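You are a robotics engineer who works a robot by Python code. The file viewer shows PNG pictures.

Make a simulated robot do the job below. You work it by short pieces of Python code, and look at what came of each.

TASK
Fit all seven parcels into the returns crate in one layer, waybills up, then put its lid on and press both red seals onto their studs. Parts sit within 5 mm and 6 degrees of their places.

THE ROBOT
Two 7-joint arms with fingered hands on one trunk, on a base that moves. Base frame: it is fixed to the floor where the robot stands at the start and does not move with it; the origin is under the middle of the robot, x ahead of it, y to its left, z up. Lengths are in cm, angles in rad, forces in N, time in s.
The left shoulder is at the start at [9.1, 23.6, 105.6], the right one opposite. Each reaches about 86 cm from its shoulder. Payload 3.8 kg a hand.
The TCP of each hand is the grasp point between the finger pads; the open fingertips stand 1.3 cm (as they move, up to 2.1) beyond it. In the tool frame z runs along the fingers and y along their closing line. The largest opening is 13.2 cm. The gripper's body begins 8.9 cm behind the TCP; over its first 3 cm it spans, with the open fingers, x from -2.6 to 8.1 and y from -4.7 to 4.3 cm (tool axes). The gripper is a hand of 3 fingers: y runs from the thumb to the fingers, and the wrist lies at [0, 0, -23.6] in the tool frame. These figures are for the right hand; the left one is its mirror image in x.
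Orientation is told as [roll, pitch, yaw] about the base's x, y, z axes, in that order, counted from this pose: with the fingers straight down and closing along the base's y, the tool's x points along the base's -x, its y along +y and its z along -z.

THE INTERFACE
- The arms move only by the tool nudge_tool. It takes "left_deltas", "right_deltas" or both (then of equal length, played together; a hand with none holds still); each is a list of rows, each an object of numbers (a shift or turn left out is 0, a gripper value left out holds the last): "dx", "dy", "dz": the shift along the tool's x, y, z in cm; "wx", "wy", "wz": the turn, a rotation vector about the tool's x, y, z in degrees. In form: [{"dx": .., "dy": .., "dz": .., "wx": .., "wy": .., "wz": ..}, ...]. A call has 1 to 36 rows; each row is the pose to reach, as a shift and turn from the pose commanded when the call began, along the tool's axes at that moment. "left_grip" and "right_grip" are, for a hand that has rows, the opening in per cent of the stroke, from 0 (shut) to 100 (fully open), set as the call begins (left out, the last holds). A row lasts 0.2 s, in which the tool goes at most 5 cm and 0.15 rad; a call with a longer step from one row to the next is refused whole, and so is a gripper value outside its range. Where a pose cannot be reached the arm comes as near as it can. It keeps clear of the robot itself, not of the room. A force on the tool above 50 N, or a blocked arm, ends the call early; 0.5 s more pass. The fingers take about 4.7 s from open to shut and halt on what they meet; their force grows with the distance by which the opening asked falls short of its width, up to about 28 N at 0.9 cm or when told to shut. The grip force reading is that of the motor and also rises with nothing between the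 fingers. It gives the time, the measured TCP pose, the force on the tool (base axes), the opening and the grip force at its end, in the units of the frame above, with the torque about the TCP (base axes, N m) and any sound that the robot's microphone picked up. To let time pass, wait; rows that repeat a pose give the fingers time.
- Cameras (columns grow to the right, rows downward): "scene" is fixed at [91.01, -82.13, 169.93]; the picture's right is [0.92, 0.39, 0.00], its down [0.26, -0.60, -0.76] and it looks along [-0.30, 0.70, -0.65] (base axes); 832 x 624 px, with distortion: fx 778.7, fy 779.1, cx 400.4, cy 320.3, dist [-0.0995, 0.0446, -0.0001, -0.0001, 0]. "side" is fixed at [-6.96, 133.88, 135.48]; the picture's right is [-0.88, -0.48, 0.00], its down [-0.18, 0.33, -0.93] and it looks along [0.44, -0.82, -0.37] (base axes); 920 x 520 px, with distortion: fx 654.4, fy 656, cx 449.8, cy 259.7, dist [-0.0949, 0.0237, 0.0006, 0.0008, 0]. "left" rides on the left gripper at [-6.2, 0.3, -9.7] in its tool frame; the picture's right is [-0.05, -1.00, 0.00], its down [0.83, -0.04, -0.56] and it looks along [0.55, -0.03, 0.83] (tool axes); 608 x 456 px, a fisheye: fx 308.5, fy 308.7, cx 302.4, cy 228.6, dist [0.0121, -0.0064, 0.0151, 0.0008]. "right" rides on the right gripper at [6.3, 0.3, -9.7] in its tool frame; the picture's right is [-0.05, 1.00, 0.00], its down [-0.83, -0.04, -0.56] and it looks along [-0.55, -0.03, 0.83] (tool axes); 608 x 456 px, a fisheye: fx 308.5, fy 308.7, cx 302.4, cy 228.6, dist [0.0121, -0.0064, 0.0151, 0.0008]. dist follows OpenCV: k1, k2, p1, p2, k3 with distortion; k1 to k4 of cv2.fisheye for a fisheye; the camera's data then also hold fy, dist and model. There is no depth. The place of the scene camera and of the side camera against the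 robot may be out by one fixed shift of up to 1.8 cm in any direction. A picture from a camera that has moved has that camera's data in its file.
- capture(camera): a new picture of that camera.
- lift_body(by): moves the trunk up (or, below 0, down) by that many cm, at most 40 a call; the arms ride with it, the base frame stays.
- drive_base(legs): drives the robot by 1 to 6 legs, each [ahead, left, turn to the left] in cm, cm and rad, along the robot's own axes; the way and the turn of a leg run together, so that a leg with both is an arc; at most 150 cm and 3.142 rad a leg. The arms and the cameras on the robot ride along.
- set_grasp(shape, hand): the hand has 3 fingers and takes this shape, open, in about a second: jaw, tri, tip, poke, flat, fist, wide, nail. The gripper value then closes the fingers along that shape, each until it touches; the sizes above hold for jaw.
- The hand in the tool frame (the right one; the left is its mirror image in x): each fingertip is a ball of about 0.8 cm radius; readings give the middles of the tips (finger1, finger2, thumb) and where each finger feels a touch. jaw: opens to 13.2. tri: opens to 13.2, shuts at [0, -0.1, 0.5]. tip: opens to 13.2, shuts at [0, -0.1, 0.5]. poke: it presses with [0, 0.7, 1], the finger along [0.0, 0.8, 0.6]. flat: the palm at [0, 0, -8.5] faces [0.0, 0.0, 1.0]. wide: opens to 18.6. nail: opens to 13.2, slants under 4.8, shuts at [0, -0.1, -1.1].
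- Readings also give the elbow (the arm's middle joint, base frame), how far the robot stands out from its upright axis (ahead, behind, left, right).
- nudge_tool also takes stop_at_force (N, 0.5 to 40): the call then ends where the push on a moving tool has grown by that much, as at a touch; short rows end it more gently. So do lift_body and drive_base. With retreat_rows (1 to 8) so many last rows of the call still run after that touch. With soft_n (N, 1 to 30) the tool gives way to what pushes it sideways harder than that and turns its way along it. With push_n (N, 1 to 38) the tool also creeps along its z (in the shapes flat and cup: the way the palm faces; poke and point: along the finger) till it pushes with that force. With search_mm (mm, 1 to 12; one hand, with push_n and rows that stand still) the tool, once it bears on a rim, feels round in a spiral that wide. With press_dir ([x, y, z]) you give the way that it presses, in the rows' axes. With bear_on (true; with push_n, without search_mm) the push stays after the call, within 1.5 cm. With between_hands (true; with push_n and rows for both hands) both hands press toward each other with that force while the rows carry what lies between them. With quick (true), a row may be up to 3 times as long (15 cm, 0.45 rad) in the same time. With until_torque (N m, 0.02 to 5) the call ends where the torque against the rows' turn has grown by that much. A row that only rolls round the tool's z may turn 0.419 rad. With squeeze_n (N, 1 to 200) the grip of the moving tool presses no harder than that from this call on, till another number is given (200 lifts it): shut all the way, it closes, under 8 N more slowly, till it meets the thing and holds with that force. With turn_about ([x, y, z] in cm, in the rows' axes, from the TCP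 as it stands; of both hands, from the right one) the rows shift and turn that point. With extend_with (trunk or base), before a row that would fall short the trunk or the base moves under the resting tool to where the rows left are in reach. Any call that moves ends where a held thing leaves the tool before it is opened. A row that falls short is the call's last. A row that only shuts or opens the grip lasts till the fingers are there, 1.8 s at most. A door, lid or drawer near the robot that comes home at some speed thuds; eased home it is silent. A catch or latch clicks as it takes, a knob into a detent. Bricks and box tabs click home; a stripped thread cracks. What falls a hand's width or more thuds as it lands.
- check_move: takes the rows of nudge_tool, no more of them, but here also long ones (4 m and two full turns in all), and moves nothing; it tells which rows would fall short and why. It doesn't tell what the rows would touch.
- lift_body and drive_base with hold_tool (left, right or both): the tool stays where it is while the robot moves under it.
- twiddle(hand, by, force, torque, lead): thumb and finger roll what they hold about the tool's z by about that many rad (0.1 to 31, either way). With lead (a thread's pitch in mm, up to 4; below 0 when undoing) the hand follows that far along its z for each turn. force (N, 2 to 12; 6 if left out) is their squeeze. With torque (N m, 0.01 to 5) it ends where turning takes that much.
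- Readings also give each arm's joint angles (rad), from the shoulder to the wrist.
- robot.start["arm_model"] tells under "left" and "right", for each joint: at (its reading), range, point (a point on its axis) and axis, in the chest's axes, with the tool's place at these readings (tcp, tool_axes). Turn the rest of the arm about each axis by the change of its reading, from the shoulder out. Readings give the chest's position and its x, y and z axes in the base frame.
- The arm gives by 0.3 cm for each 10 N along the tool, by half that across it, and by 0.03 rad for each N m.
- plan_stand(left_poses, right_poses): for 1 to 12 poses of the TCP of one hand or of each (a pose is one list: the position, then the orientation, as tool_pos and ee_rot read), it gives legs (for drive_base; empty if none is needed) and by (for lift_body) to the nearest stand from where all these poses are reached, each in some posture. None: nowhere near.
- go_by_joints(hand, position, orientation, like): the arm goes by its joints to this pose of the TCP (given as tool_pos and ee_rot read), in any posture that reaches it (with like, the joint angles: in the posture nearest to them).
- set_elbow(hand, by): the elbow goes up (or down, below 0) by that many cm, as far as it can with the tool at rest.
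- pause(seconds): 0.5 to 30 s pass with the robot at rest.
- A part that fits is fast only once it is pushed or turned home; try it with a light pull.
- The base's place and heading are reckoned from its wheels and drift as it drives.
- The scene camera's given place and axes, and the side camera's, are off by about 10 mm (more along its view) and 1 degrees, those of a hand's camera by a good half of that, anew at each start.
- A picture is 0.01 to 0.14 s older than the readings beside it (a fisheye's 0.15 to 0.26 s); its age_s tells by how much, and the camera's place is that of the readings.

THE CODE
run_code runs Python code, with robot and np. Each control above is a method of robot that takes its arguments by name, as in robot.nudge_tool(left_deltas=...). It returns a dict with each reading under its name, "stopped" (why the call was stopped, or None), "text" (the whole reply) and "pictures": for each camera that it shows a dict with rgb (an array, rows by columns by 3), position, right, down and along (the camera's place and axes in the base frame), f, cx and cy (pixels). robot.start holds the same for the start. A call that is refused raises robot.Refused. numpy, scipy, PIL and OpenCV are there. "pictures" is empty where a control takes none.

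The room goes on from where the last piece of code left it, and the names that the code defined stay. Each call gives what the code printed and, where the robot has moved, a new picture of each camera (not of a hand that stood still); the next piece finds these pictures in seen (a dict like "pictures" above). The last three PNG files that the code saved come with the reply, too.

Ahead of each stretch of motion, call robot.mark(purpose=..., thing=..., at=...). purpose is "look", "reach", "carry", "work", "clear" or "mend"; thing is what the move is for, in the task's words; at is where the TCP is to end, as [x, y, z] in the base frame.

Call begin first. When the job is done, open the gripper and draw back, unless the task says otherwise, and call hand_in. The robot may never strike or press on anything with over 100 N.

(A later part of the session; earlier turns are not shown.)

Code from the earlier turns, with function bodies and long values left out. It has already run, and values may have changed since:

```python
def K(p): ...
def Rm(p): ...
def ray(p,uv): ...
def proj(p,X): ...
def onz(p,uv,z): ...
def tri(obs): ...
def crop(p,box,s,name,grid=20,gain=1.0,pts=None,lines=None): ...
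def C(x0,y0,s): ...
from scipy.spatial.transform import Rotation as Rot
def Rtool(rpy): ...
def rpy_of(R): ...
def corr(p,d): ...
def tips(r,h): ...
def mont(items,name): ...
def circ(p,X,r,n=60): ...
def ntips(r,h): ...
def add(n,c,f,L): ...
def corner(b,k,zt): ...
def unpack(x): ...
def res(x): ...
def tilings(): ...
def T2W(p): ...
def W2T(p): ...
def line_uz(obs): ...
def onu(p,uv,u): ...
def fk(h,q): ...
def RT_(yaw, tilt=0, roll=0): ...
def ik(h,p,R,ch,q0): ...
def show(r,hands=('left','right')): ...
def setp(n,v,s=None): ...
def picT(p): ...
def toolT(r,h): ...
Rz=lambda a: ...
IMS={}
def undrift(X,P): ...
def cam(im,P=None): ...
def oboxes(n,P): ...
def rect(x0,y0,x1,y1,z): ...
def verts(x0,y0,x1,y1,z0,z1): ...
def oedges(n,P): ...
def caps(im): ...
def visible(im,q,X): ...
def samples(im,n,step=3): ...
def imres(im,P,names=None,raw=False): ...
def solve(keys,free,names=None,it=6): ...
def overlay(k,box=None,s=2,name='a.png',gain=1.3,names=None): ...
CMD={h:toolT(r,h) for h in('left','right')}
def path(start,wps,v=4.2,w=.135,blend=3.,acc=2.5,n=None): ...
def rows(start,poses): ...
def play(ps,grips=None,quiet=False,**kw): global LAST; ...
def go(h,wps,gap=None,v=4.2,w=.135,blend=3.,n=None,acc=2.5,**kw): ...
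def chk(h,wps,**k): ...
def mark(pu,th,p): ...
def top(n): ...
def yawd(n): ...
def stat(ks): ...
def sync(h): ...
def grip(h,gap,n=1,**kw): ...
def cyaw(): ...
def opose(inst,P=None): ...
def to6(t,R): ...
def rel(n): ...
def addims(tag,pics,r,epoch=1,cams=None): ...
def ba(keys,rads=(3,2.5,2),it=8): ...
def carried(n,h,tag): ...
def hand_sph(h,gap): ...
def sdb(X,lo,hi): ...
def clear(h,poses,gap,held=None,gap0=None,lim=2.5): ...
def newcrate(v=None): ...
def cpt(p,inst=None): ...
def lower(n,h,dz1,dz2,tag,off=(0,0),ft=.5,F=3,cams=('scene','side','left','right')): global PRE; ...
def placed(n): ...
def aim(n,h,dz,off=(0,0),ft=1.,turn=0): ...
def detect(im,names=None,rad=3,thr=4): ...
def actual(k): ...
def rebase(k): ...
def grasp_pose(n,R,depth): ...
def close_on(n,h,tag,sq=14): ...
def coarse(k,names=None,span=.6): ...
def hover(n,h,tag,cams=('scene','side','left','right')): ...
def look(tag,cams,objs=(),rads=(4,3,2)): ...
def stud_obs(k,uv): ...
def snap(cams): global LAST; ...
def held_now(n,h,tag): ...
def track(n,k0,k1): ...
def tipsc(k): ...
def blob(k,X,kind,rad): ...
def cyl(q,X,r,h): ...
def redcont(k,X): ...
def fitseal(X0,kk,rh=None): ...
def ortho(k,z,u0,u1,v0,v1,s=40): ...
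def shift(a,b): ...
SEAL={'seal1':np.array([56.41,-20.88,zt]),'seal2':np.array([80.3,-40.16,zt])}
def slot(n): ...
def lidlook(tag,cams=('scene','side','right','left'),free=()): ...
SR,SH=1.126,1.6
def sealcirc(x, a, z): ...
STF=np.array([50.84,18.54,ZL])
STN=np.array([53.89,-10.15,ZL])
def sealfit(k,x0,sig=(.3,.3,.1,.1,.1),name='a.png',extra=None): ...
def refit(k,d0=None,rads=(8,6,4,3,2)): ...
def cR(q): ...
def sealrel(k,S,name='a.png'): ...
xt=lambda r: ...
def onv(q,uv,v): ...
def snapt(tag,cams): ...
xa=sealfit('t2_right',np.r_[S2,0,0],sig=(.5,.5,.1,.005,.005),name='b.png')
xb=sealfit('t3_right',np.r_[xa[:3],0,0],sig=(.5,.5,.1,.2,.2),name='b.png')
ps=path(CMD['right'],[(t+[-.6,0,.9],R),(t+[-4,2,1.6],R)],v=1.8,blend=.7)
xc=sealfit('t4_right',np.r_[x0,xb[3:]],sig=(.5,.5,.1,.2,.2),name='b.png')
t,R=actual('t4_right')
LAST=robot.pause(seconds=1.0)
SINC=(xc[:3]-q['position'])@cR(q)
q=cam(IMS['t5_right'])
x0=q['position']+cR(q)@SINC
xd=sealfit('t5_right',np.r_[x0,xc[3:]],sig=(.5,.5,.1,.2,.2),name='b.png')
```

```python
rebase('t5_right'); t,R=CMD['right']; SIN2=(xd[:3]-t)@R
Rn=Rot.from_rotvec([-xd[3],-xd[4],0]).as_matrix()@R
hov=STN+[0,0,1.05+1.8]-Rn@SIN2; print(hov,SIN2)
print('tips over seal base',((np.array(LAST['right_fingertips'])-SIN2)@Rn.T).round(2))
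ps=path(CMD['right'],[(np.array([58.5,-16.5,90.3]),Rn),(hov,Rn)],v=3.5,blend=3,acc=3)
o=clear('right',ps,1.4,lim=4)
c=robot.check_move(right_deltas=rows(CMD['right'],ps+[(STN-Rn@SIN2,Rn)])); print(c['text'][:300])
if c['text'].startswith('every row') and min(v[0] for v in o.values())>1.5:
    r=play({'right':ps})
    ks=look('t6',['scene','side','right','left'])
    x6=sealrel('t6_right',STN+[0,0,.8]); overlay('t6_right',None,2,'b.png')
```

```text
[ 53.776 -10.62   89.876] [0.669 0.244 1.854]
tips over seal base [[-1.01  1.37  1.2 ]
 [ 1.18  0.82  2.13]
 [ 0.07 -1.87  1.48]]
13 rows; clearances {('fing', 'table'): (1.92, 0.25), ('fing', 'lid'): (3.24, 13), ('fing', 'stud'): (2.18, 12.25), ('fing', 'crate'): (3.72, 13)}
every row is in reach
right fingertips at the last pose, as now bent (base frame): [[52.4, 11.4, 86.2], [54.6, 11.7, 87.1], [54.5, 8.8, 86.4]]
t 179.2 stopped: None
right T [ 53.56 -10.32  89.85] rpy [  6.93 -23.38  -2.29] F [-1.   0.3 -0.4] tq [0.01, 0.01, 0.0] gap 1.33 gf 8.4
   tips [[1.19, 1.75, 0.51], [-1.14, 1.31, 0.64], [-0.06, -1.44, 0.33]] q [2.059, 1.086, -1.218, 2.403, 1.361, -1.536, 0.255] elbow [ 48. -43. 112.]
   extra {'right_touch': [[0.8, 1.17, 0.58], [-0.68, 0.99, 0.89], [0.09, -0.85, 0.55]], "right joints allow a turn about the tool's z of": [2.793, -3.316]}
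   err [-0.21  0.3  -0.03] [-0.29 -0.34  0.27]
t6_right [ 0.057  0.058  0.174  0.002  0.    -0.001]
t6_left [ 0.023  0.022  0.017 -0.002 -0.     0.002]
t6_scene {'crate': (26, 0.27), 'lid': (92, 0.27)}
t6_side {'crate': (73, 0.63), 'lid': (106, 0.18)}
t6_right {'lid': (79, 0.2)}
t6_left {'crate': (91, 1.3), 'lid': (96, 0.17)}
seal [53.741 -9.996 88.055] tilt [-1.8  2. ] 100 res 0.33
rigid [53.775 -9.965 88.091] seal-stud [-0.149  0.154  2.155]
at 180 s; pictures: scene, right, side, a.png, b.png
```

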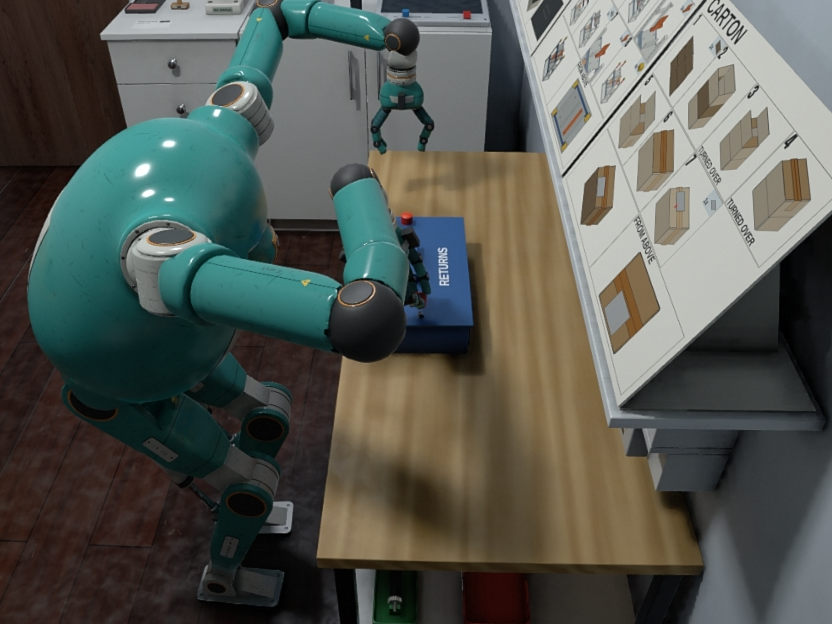

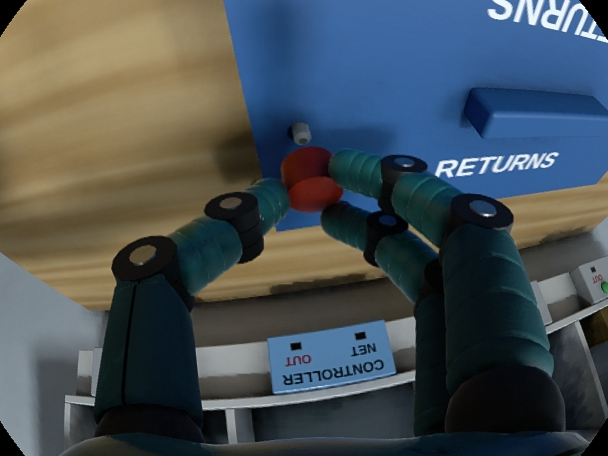

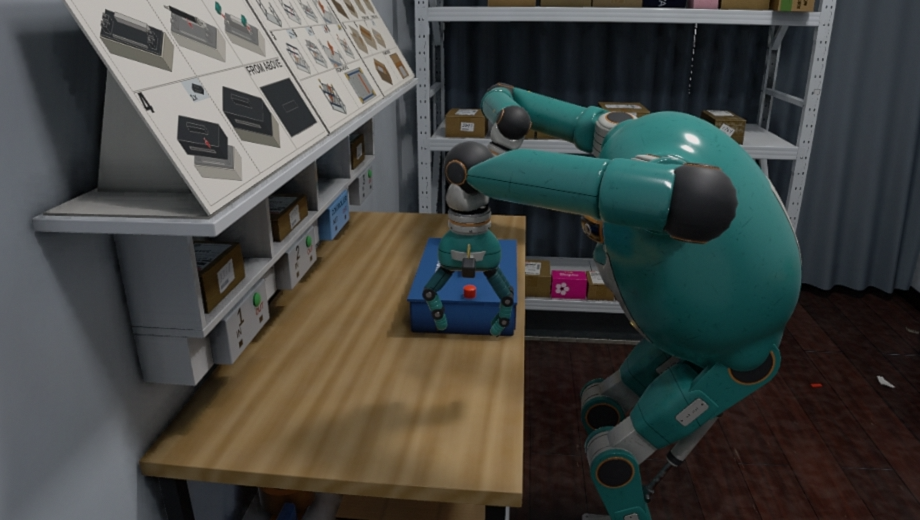

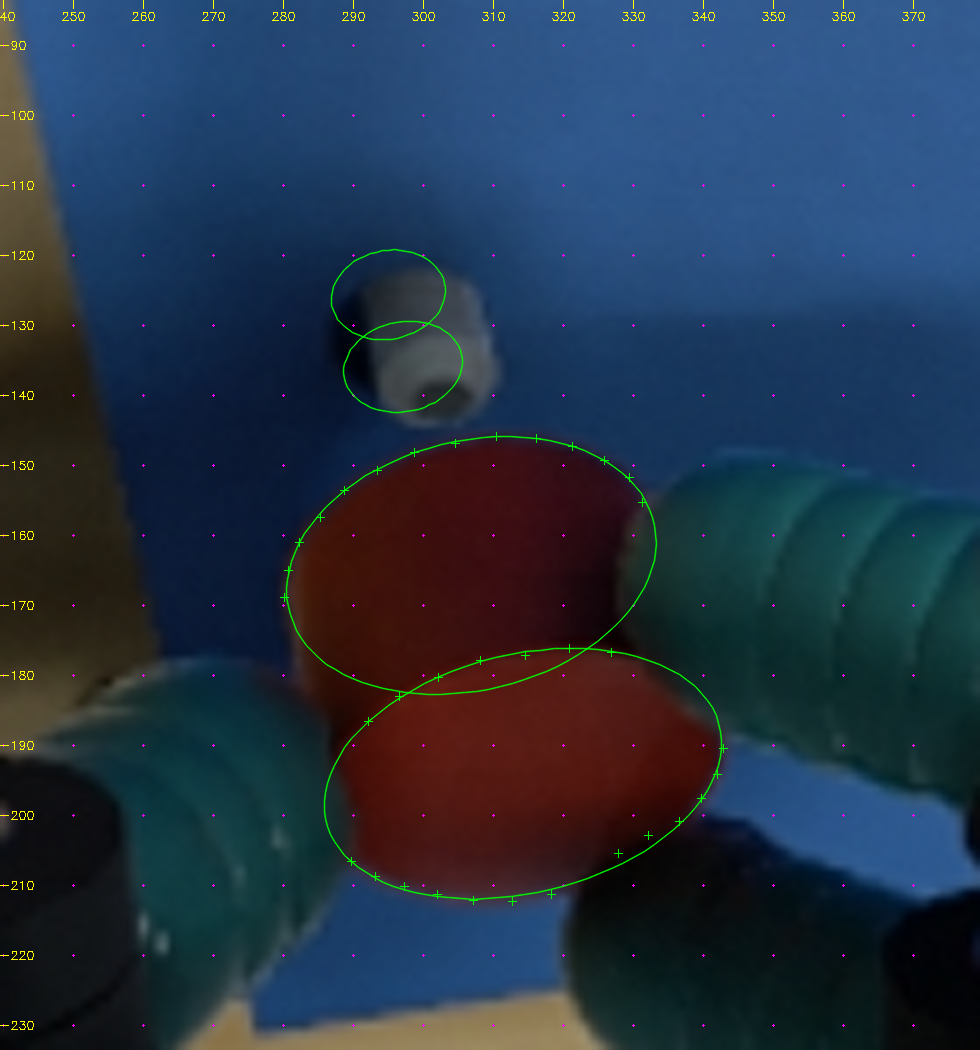

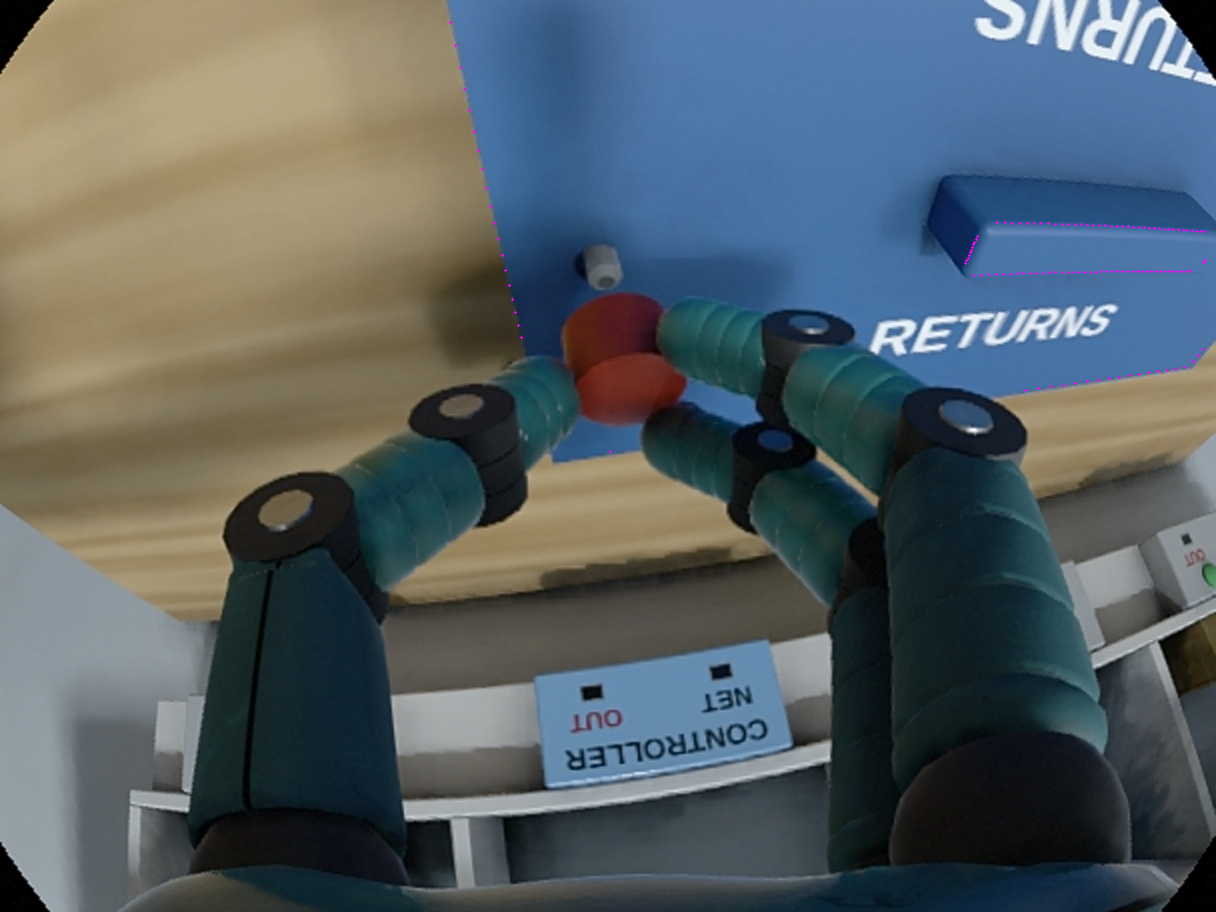

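```python
q=cam(IMS['t6_right'])
for z in(85.8,85.9,86.): print(onz(q,[301.8,137.3],z),onz(q,[302.5,140.6],z+.25))
st=onz(q,[301.8,137.3],85.9)[0]
qs=cam(IMS['t3_scene'])
crop(IMS['t3_scene']['p'],(405,290,437,325),26,'a.png',grid=5,gain=1.6,lines=cyl(qs,st-[0,0,.8],.4,.8))
crop(IMS['t6_scene']['p'],(405,285,437,325),26,'b.png',grid=5,gain=1.9,lines=cyl(qs,x6[:3],SR,SH)+cyl(qs,st-[0,0,.8],.4,.8)); print(x6[:3]-st)
```

```text
[[54.091 -9.921 85.8  ]] [[54.087 -9.922 86.05 ]]
[[54.005 -9.931 85.9  ]] [[53.999 -9.933 86.15 ]]
[[53.919 -9.942 86.   ]] [[53.912 -9.944 86.25 ]]
[-0.264 -0.065  2.155]
at 180 s; pictures: a.png, b.png
```

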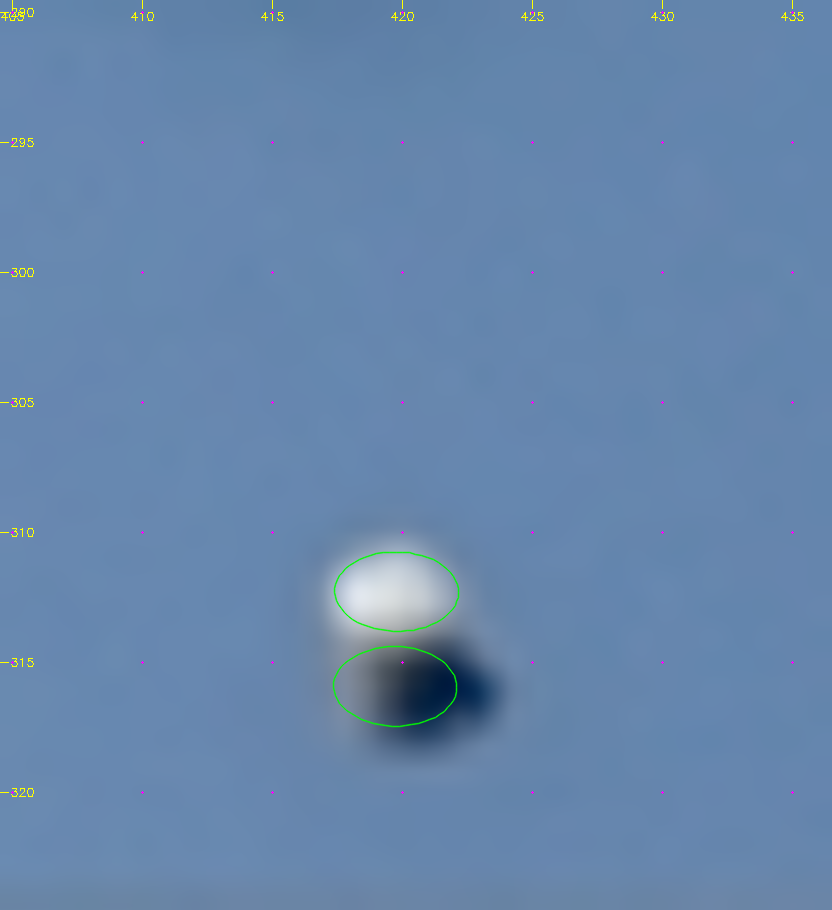

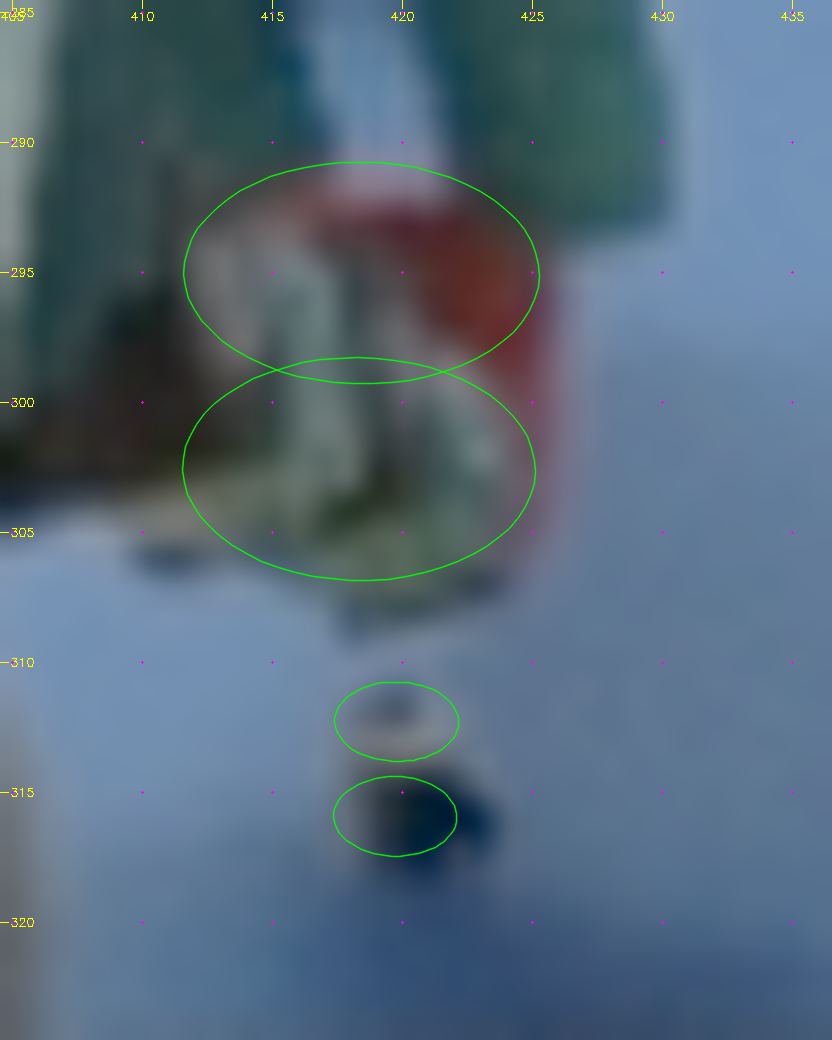

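```python
rebase('t6_right'); t,R=CMD['right']
B=x6[:3]+[.11,0,-.11]; dR=Rot.from_rotvec([-x6[3],-x6[4],0]).as_matrix()
tg=(np.r_[st[:2],86.55]+dR@(t-B),dR@R)
ps=path(CMD['right'],[tg],n=4,acc=1.5)
r=play({'right':ps},stop_at_force=3)
ks=look('t7',['scene','side','right'])
q=cam(IMS['t6_right']); SINC=(B-q['position'])@cR(q)
x7=sealrel('t7_right',st)
crop(IMS['t7_scene']['p'],(405,290,437,325),26,'b.png',grid=5,gain=1.9,lines=cyl(qs,x7[:3],SR,SH)+cyl(qs,st-[0,0,.8],.4,.8))
```

```text
t 180.8 stopped: None
right T [ 53.89 -10.35  88.41] rpy [  9.17 -25.21  -3.32] F [ 0.3 -0.6 -0.2] tq [0.03, -0.01, 0.01] gap 1.38 gf 8.5
   tips [[1.19, 1.75, 0.51], [-1.24, 1.33, 0.43], [-0.06, -1.44, 0.33]] q [2.009, 1.098, -1.237, 2.442, 1.258, -1.504, 0.284] elbow [ 48. -43. 110.]
   extra {'right_touch': [[0.8, 1.16, 0.61], [-0.66, 0.94, 0.84], [0.07, -0.76, 0.42]], "right joints allow a turn about the tool's z of": [2.793, -3.316]}
   err [ 0.18 -0.1  -0.24] [ 0.02  0.1  -0.06]
t7_right [ 0.128 -0.066  0.054  0.     0.001 -0.001]
t7_scene {'crate': (20, 0.19), 'lid': (103, 0.28)}
t7_side {'crate': (73, 0.64), 'lid': (106, 0.18)}
t7_right {'lid': (55, 0.16)}
seal [ 54.09  -10.013  86.484] tilt [ 0.6 -1.1] 97 res 0.36
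rigid [ 54.197 -10.007  86.351] seal-stud [ 0.085 -0.082  0.584]
at 181 s; pictures: scene, right, side, a.png, b.png
```

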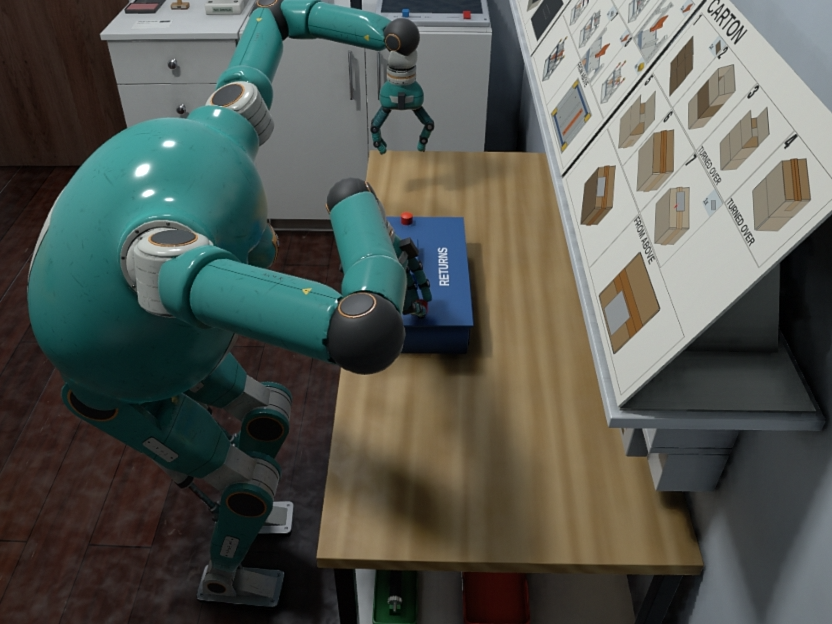

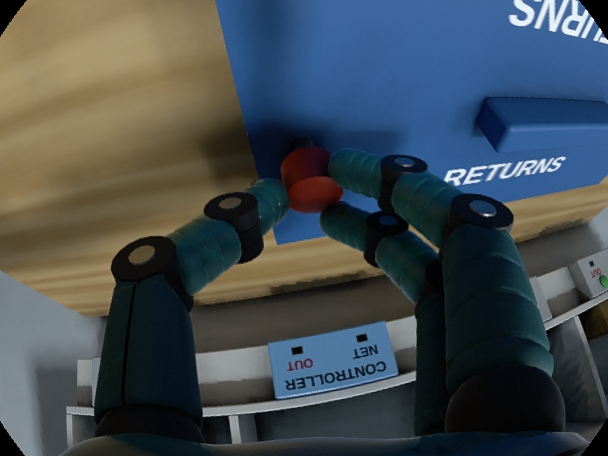

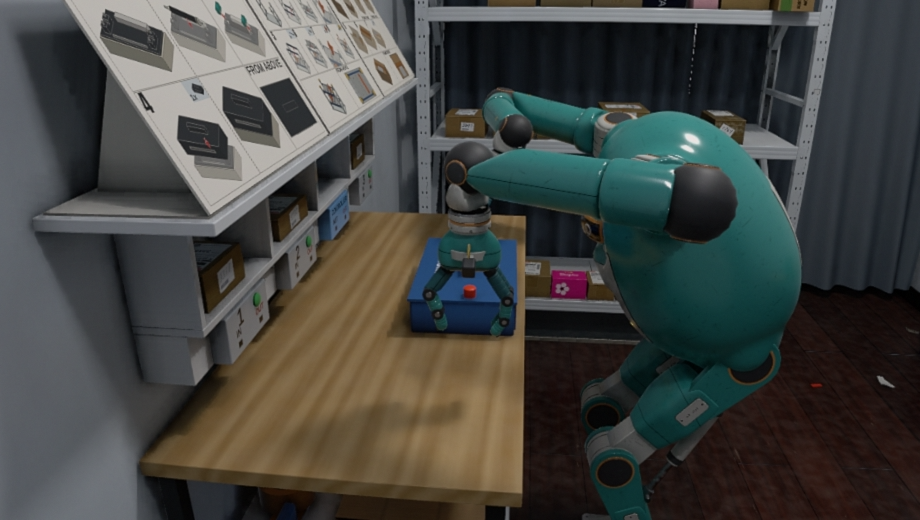

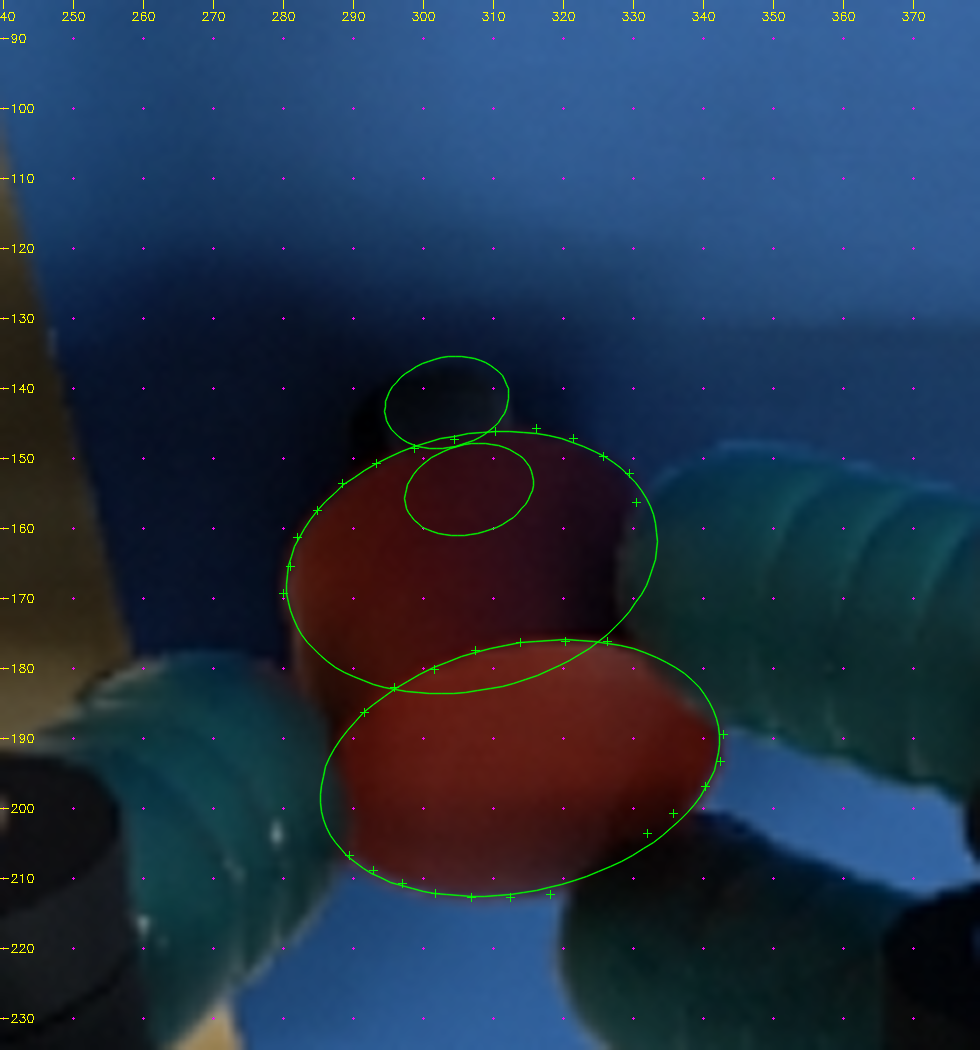

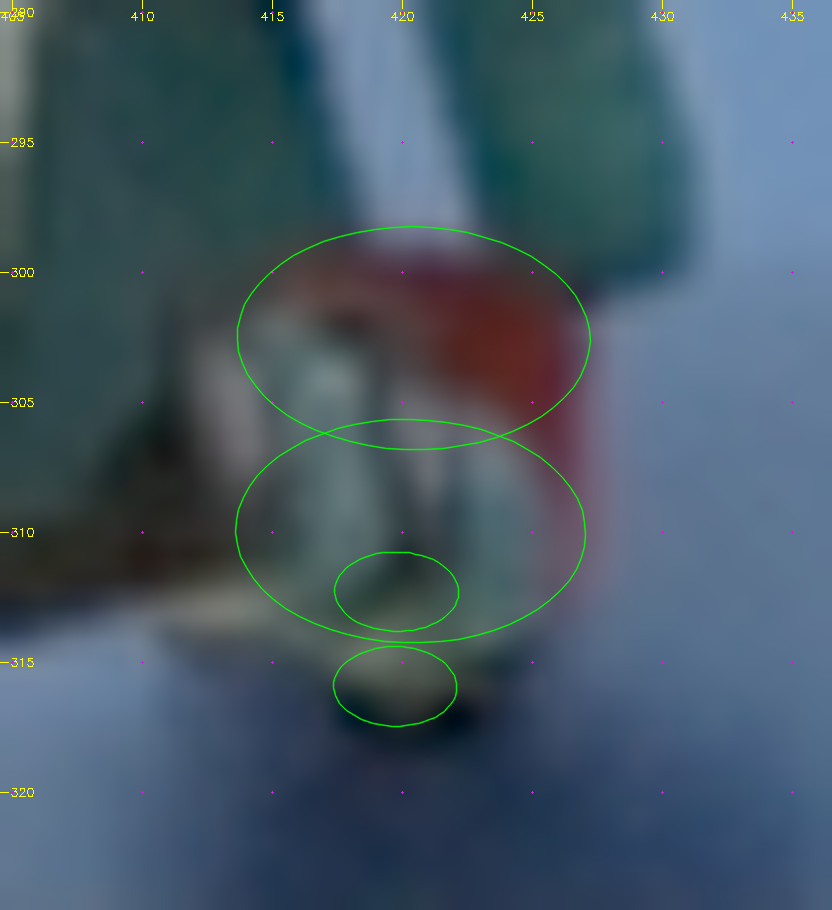

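```python
t,R=CMD['right']
mark('work','second red seal',t+[-.12,.05,-1.5])
d=np.array([-.12,.05,0])
ps=[(t+d+[0,0,-z],R) for z in(0.02,.15,.4,.7,1.0,1.25,1.5,1.7)]
r=play({'right':ps},stop_at_force=5); xt(r)
ks=look('t8',['scene','side','right'])
x8=sealrel('t8_right',st)
crop(IMS['t8_scene']['p'],(405,295,437,330),26,'b.png',grid=5,gain=1.9,lines=cyl(qs,st-[0,0,.8],SR,SH))
```

```text
t 183.6 stopped: stopped in row 8 (right hand): the force on the tool changed by as much as was asked; the commanded pose now lies on the row's line, as far along as the tool got
right T [ 53.88 -10.42  87.08] rpy [  9.05 -25.32  -3.44] F [0.7 0.4 1. ] tq [0.0, 0.0, 0.01] gap 1.47 gf 11.6
   tips [[1.15, 1.68, 0.41], [-1.24, 1.33, 0.43], [-0.06, -1.44, 0.33]] q [1.981, 1.087, -1.255, 2.454, 1.21, -1.503, 0.302] elbow [ 48. -43. 109.]
   extra {'right_touch': [[0.81, 1.17, 0.59], [-0.69, 1.03, 0.71], [0.09, -0.77, 0.42]], "right joints allow a turn about the tool's z of": [2.793, -3.491], 'heard': 'snap', 'stopped in row 8 (right hand)': "the force on the tool changed by as much as was asked; the commanded pose now lies on the row's line, as far along as the tool got"}
   err [ 0.29 -0.22  0.13] [-0.09 -0.01 -0.22]
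['time_s: 183.6', "right joints allow a turn about the tool's z of: [2.793, -3.491]", 'heard: snap', "stopped in row 8 (right hand): the force on the tool changed by as much as was asked; the commanded pose now lies on the row's line, as far along as the tool got"]
t8_right [-0.01   0.122  0.051  0.001  0.    -0.   ]
t8_scene {'crate': (17, 0.13), 'lid': (102, 0.25)}
t8_side {'crate': (73, 0.64), 'lid': (107, 0.2)}
t8_right {'lid': (41, 0.08)}
seal [53.889 -9.944 85.356] tilt [ 0.2 -0.6] 80 res 0.32
rigid [53.971 -9.953 85.221] seal-stud [-0.116 -0.013 -0.544]
at 184 s; pictures: scene, right, side, a.png, b.png
```

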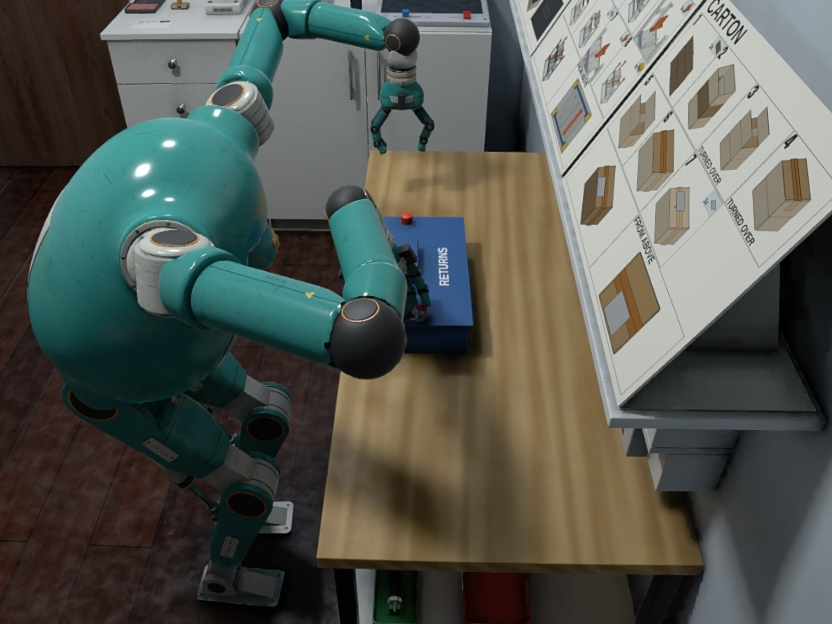

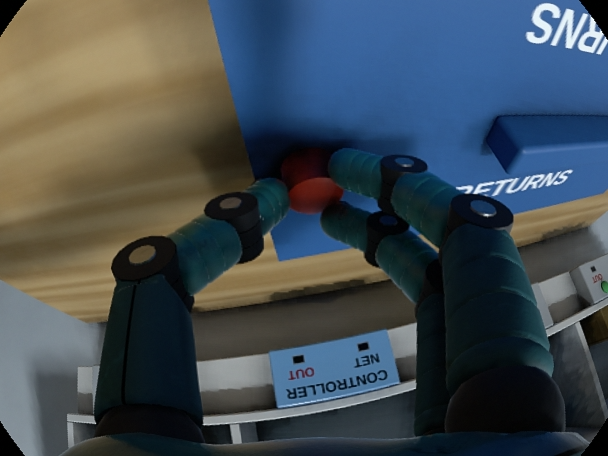

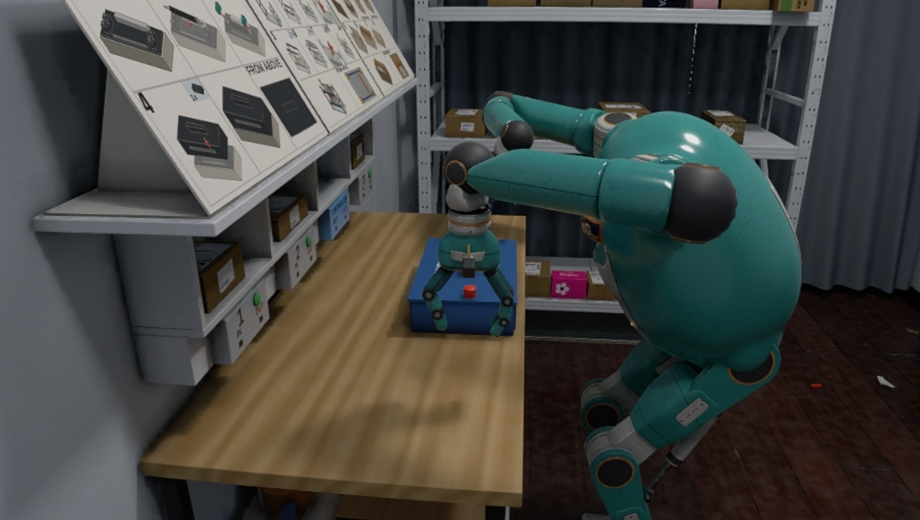

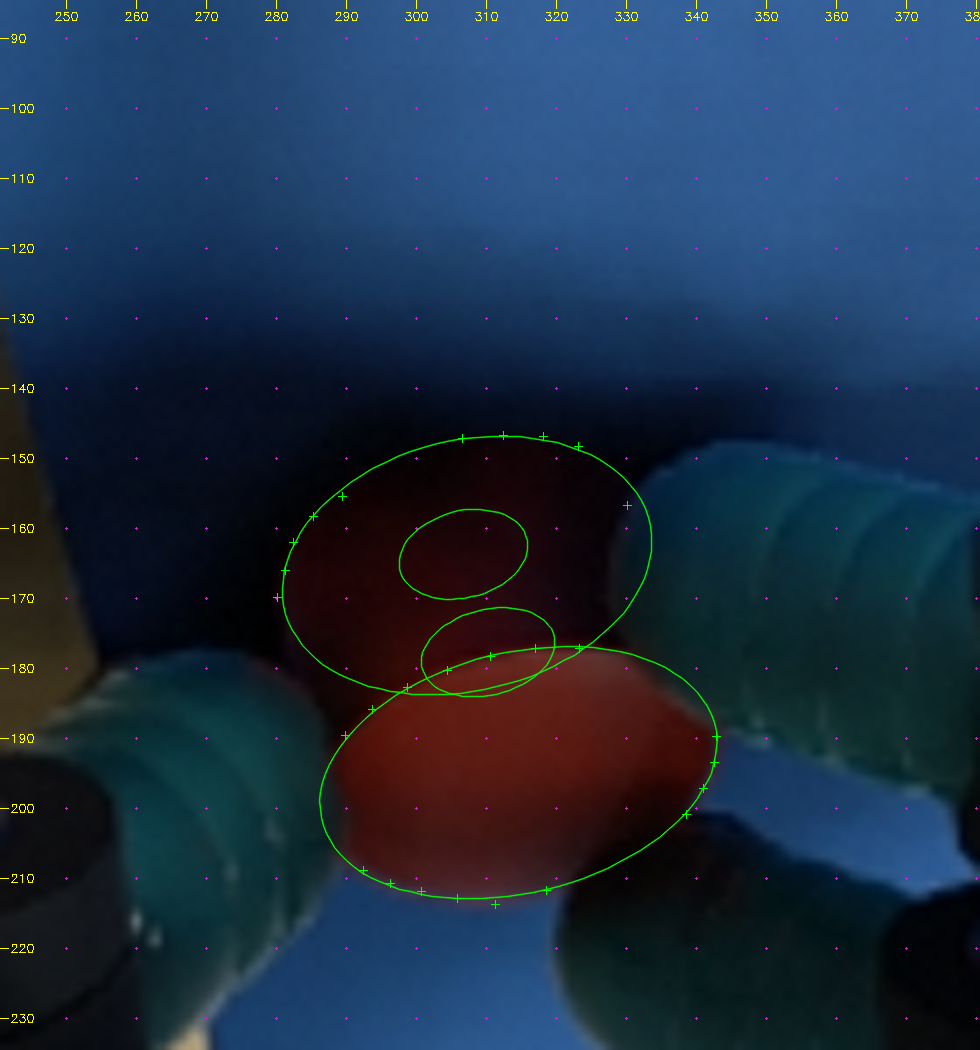

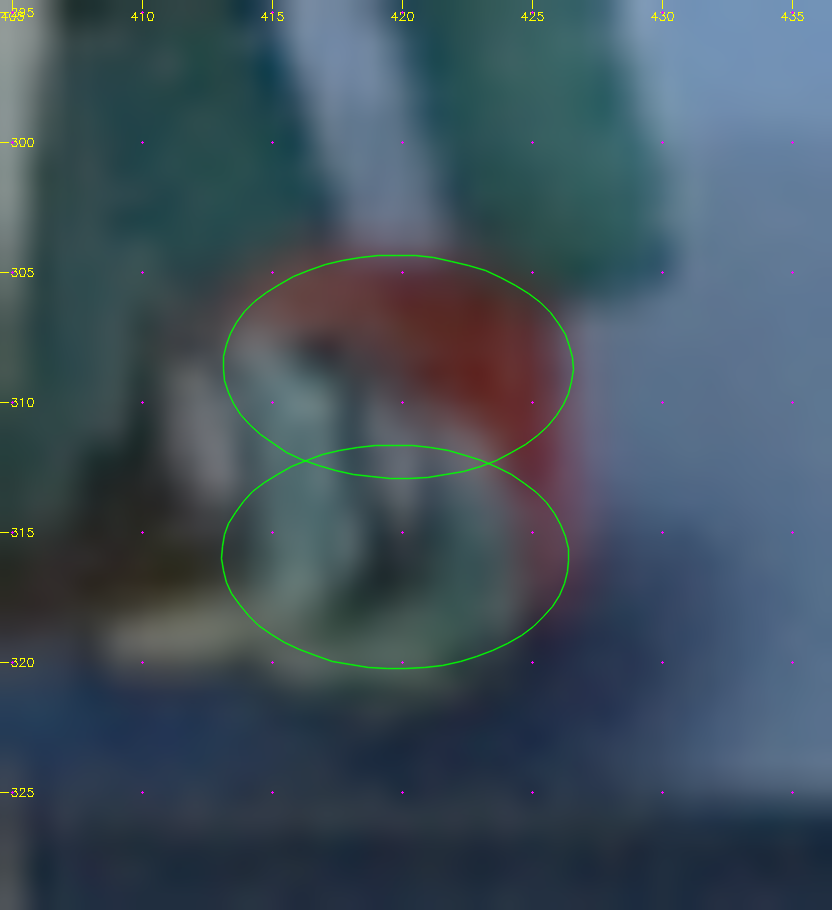

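```python
t,R=CMD['right']
r=play({'right':[CMD['right']]*4},push_n=10,press_dir=(np.array([0,0,-1.])@R).round(4).tolist()); xt(r)
t,R=CMD['right']
r=play({'right':[(t+[0,0,z],R) for z in(.2,.4,.55,.7,.7,.7)]},stop_at_force=16); xt(r)
```

```text
t 185.0 stopped: None
right T [ 53.78 -10.4   87.02] rpy [  9.68 -25.73  -3.55] F [1.6 1.7 9.8] tq [0.06, -0.02, 0.02] gap 1.35 gf 11.9
   tips [[1.13, 1.55, 0.5], [-1.22, 1.32, 0.52], [-0.06, -1.44, 0.33]] q [1.976, 1.091, -1.255, 2.461, 1.194, -1.501, 0.307] elbow [ 48. -43. 109.]
   extra {'left_mean force': [0.1, 0.0, 0.01], 'right_mean force': [1.27, 1.43, 7.81], 'right_touch': [[0.86, 1.25, 0.61], [-0.73, 1.04, 0.73], [0.12, -0.78, 0.38]], "right joints allow a turn about the tool's z of": [2.967, -3.491]}
   err [-0.1   0.02 -0.06] [ 0.54 -0.43  0.16]
['time_s: 185.0', "right joints allow a turn about the tool's z of: [2.967, -3.491]"]
t 186.7 stopped: None
right T [ 53.73 -10.26  87.2 ] rpy [  9.17 -25.32  -3.44] F [-0.8 -0.  -4.3] tq [-0.03, 0.01, 0.0] gap 1.27 gf 12.2
   tips [[1.13, 1.55, 0.5], [-1.2, 1.2, 0.53], [-0.06, -1.44, 0.33]] q [1.983, 1.087, -1.251, 2.454, 1.216, -1.506, 0.3] elbow [ 48. -43. 110.]
   extra {'left_mean force': [-0.35, 0.14, 0.1], 'right_mean force': [-0.61, 0.6, -3.39], 'right_touch': [[0.79, 1.23, 0.64], [-0.68, 0.89, 0.86], [0.1, -0.75, 0.5]], "right joints allow a turn about the tool's z of": [2.793, -3.665]}
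   err [-0.05  0.15 -0.52] [-0.44  0.43 -0.11]
['time_s: 186.7', "right joints allow a turn about the tool's z of: [2.793, -3.665]"]
at 187 s; pictures: scene, side
```

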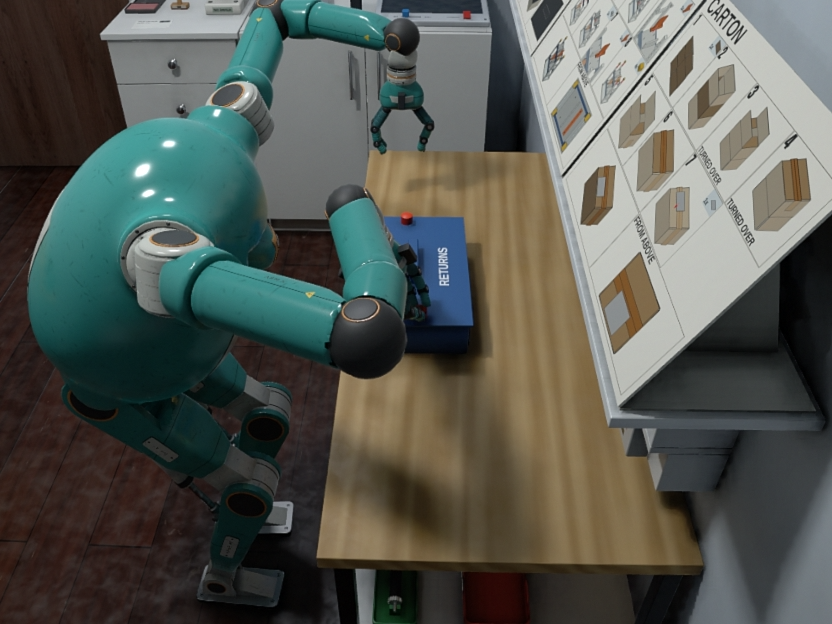

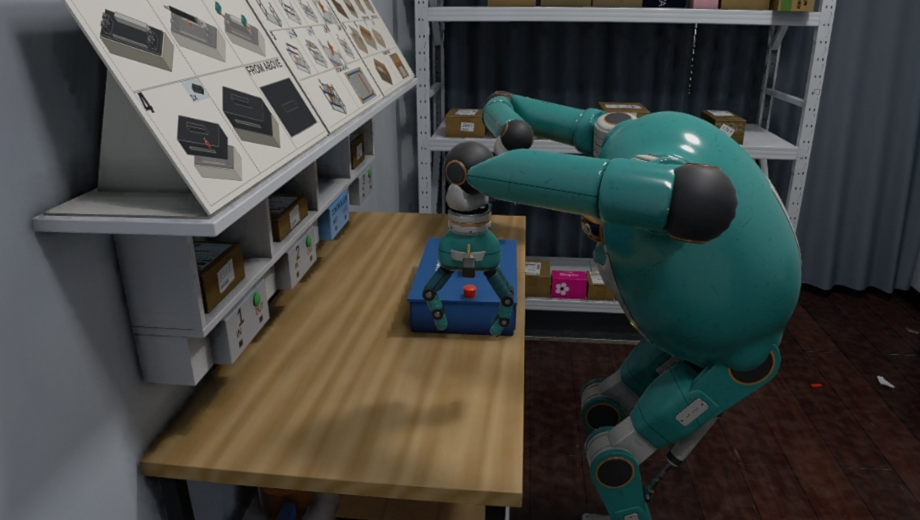

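```python
SEAL['seal2']=np.r_[st[:2],85.15]
PRK=np.array([50.,-30.,94.]); mark('clear','second red seal',PRK)
r=grip('right',3.3,quiet=True); show(r,['right'])
CMD['right']=toolT(r,'right'); t,R=CMD['right']
ps=path(CMD['right'],[(t+[0,0,4.2],R),(PRK,RT_(0,12))],blend=2.5)
o=clear('right',ps,6.5,lim=3)
if min(v[0] for v in o.values())>.2:
    r=play({'right':ps},{'right':6.5}); xt(r)
    newcrate()
    ks=look('f1',['scene','side','right','left'],['lid','crate']); rel('lid')
    for nm,S,kk in(('far',STF,['f1_scene','f1_side','f1_left']),('near',SEAL['seal2'],['f1_scene','f1_right'])):
        for k in kk: print(nm,k,end=' '); sealfit(k,np.r_[S,0,0],sig=(.05,.05,.3,.1,.1),name='z.png') if k[3:] in('left','right') else print()
    crop(IMS['f1_scene']['p'],(335,195,495,370),6,'a.png',grid=0,gain=1.3); overlay('f1_right',None,2,'b.png')
```

```text
t 187.9 stopped: None
right T [ 53.83 -10.33  87.37] rpy [  9.28 -25.38  -3.5 ] F [-0.3 -0.7  0.4] tq [0.03, -0.01, 0.06] gap 3.25 gf 0.0
   tips [[1.23, 2.48, 0.48], [-1.26, 2.35, 0.49], [0.03, -2.6, 0.43]] q [1.984, 1.089, -1.248, 2.452, 1.218, -1.506, 0.3] elbow [ 48. -43. 110.]
   extra {'left_mean force': [0.1, 0.02, -0.01], 'right_mean force': [-0.54, -0.04, -1.53], "right joints allow a turn about the tool's z of": [2.793, -3.665]}
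8 rows; clearances {('fing', 'crate'): (1.76, 0.25), ('fing', 'lid'): (1.11, 0.25), ('fing', 'Y'): (2.28, 0.25), ('fing', 'Bg'): (2.86, 0.25), ('fing', 'stud'): (1.43, 0.25), ('fing', 'seal2'): (0.39, 0.25)}
t 189.9 stopped: None
right T [ 49.71 -30.1   93.98] rpy [  0.11 -11.63  -0.11] F [-0.6  0.4 -0.3] tq [0.01, -0.01, 0.02] gap 6.44 gf 0.0
   tips [[1.25, 4.05, 0.49], [-1.19, 3.93, 0.55], [0.03, -4.08, 0.41]] q [1.932, 1.798, -1.021, 2.429, 1.827, -1.527, -0.422] elbow [ 30. -56. 115.]
   extra {"right joints allow a turn about the tool's z of": [3.316, -2.443]}
   err [-0.29 -0.1  -0.02] [ 0.11  0.37 -0.09]
['time_s: 189.9', "right joints allow a turn about the tool's z of: [3.316, -2.443]"]
f1_right [ 0.032 -0.014 -0.023 -0.    -0.    -0.   ]
f1_left [ 0.016  0.059 -0.02  -0.002 -0.001  0.001]
lid [52.469  4.179 84.68   0.002 -0.     1.596]
crate [52.317  4.247  0.016]
f1_scene {'crate': (46, 0.88), 'lid': (129, 0.17)}
f1_side {'crate': (59, 0.3), 'lid': (105, 0.16)}
f1_right {'crate': (53, 0.62), 'lid': (60, 0.32)}
f1_left {'crate': (58, 0.39), 'lid': (98, 0.21)}
lid bottom from slot [ 0.15 -0.07  0.1 ] tilt [ 0.12 -0.02] yaw 0.55
far f1_scene 
far f1_side 
far f1_left seal [50.875 18.536 85.276] tilt [-4.  -0.2] 134 res 0.16
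near f1_scene 
near f1_right seal [ 53.993 -10.016  85.215] tilt [ 1.2 -1.2] 134 res 0.15
at 190 s; pictures: scene, right, side, z.png, a.png, b.png
```

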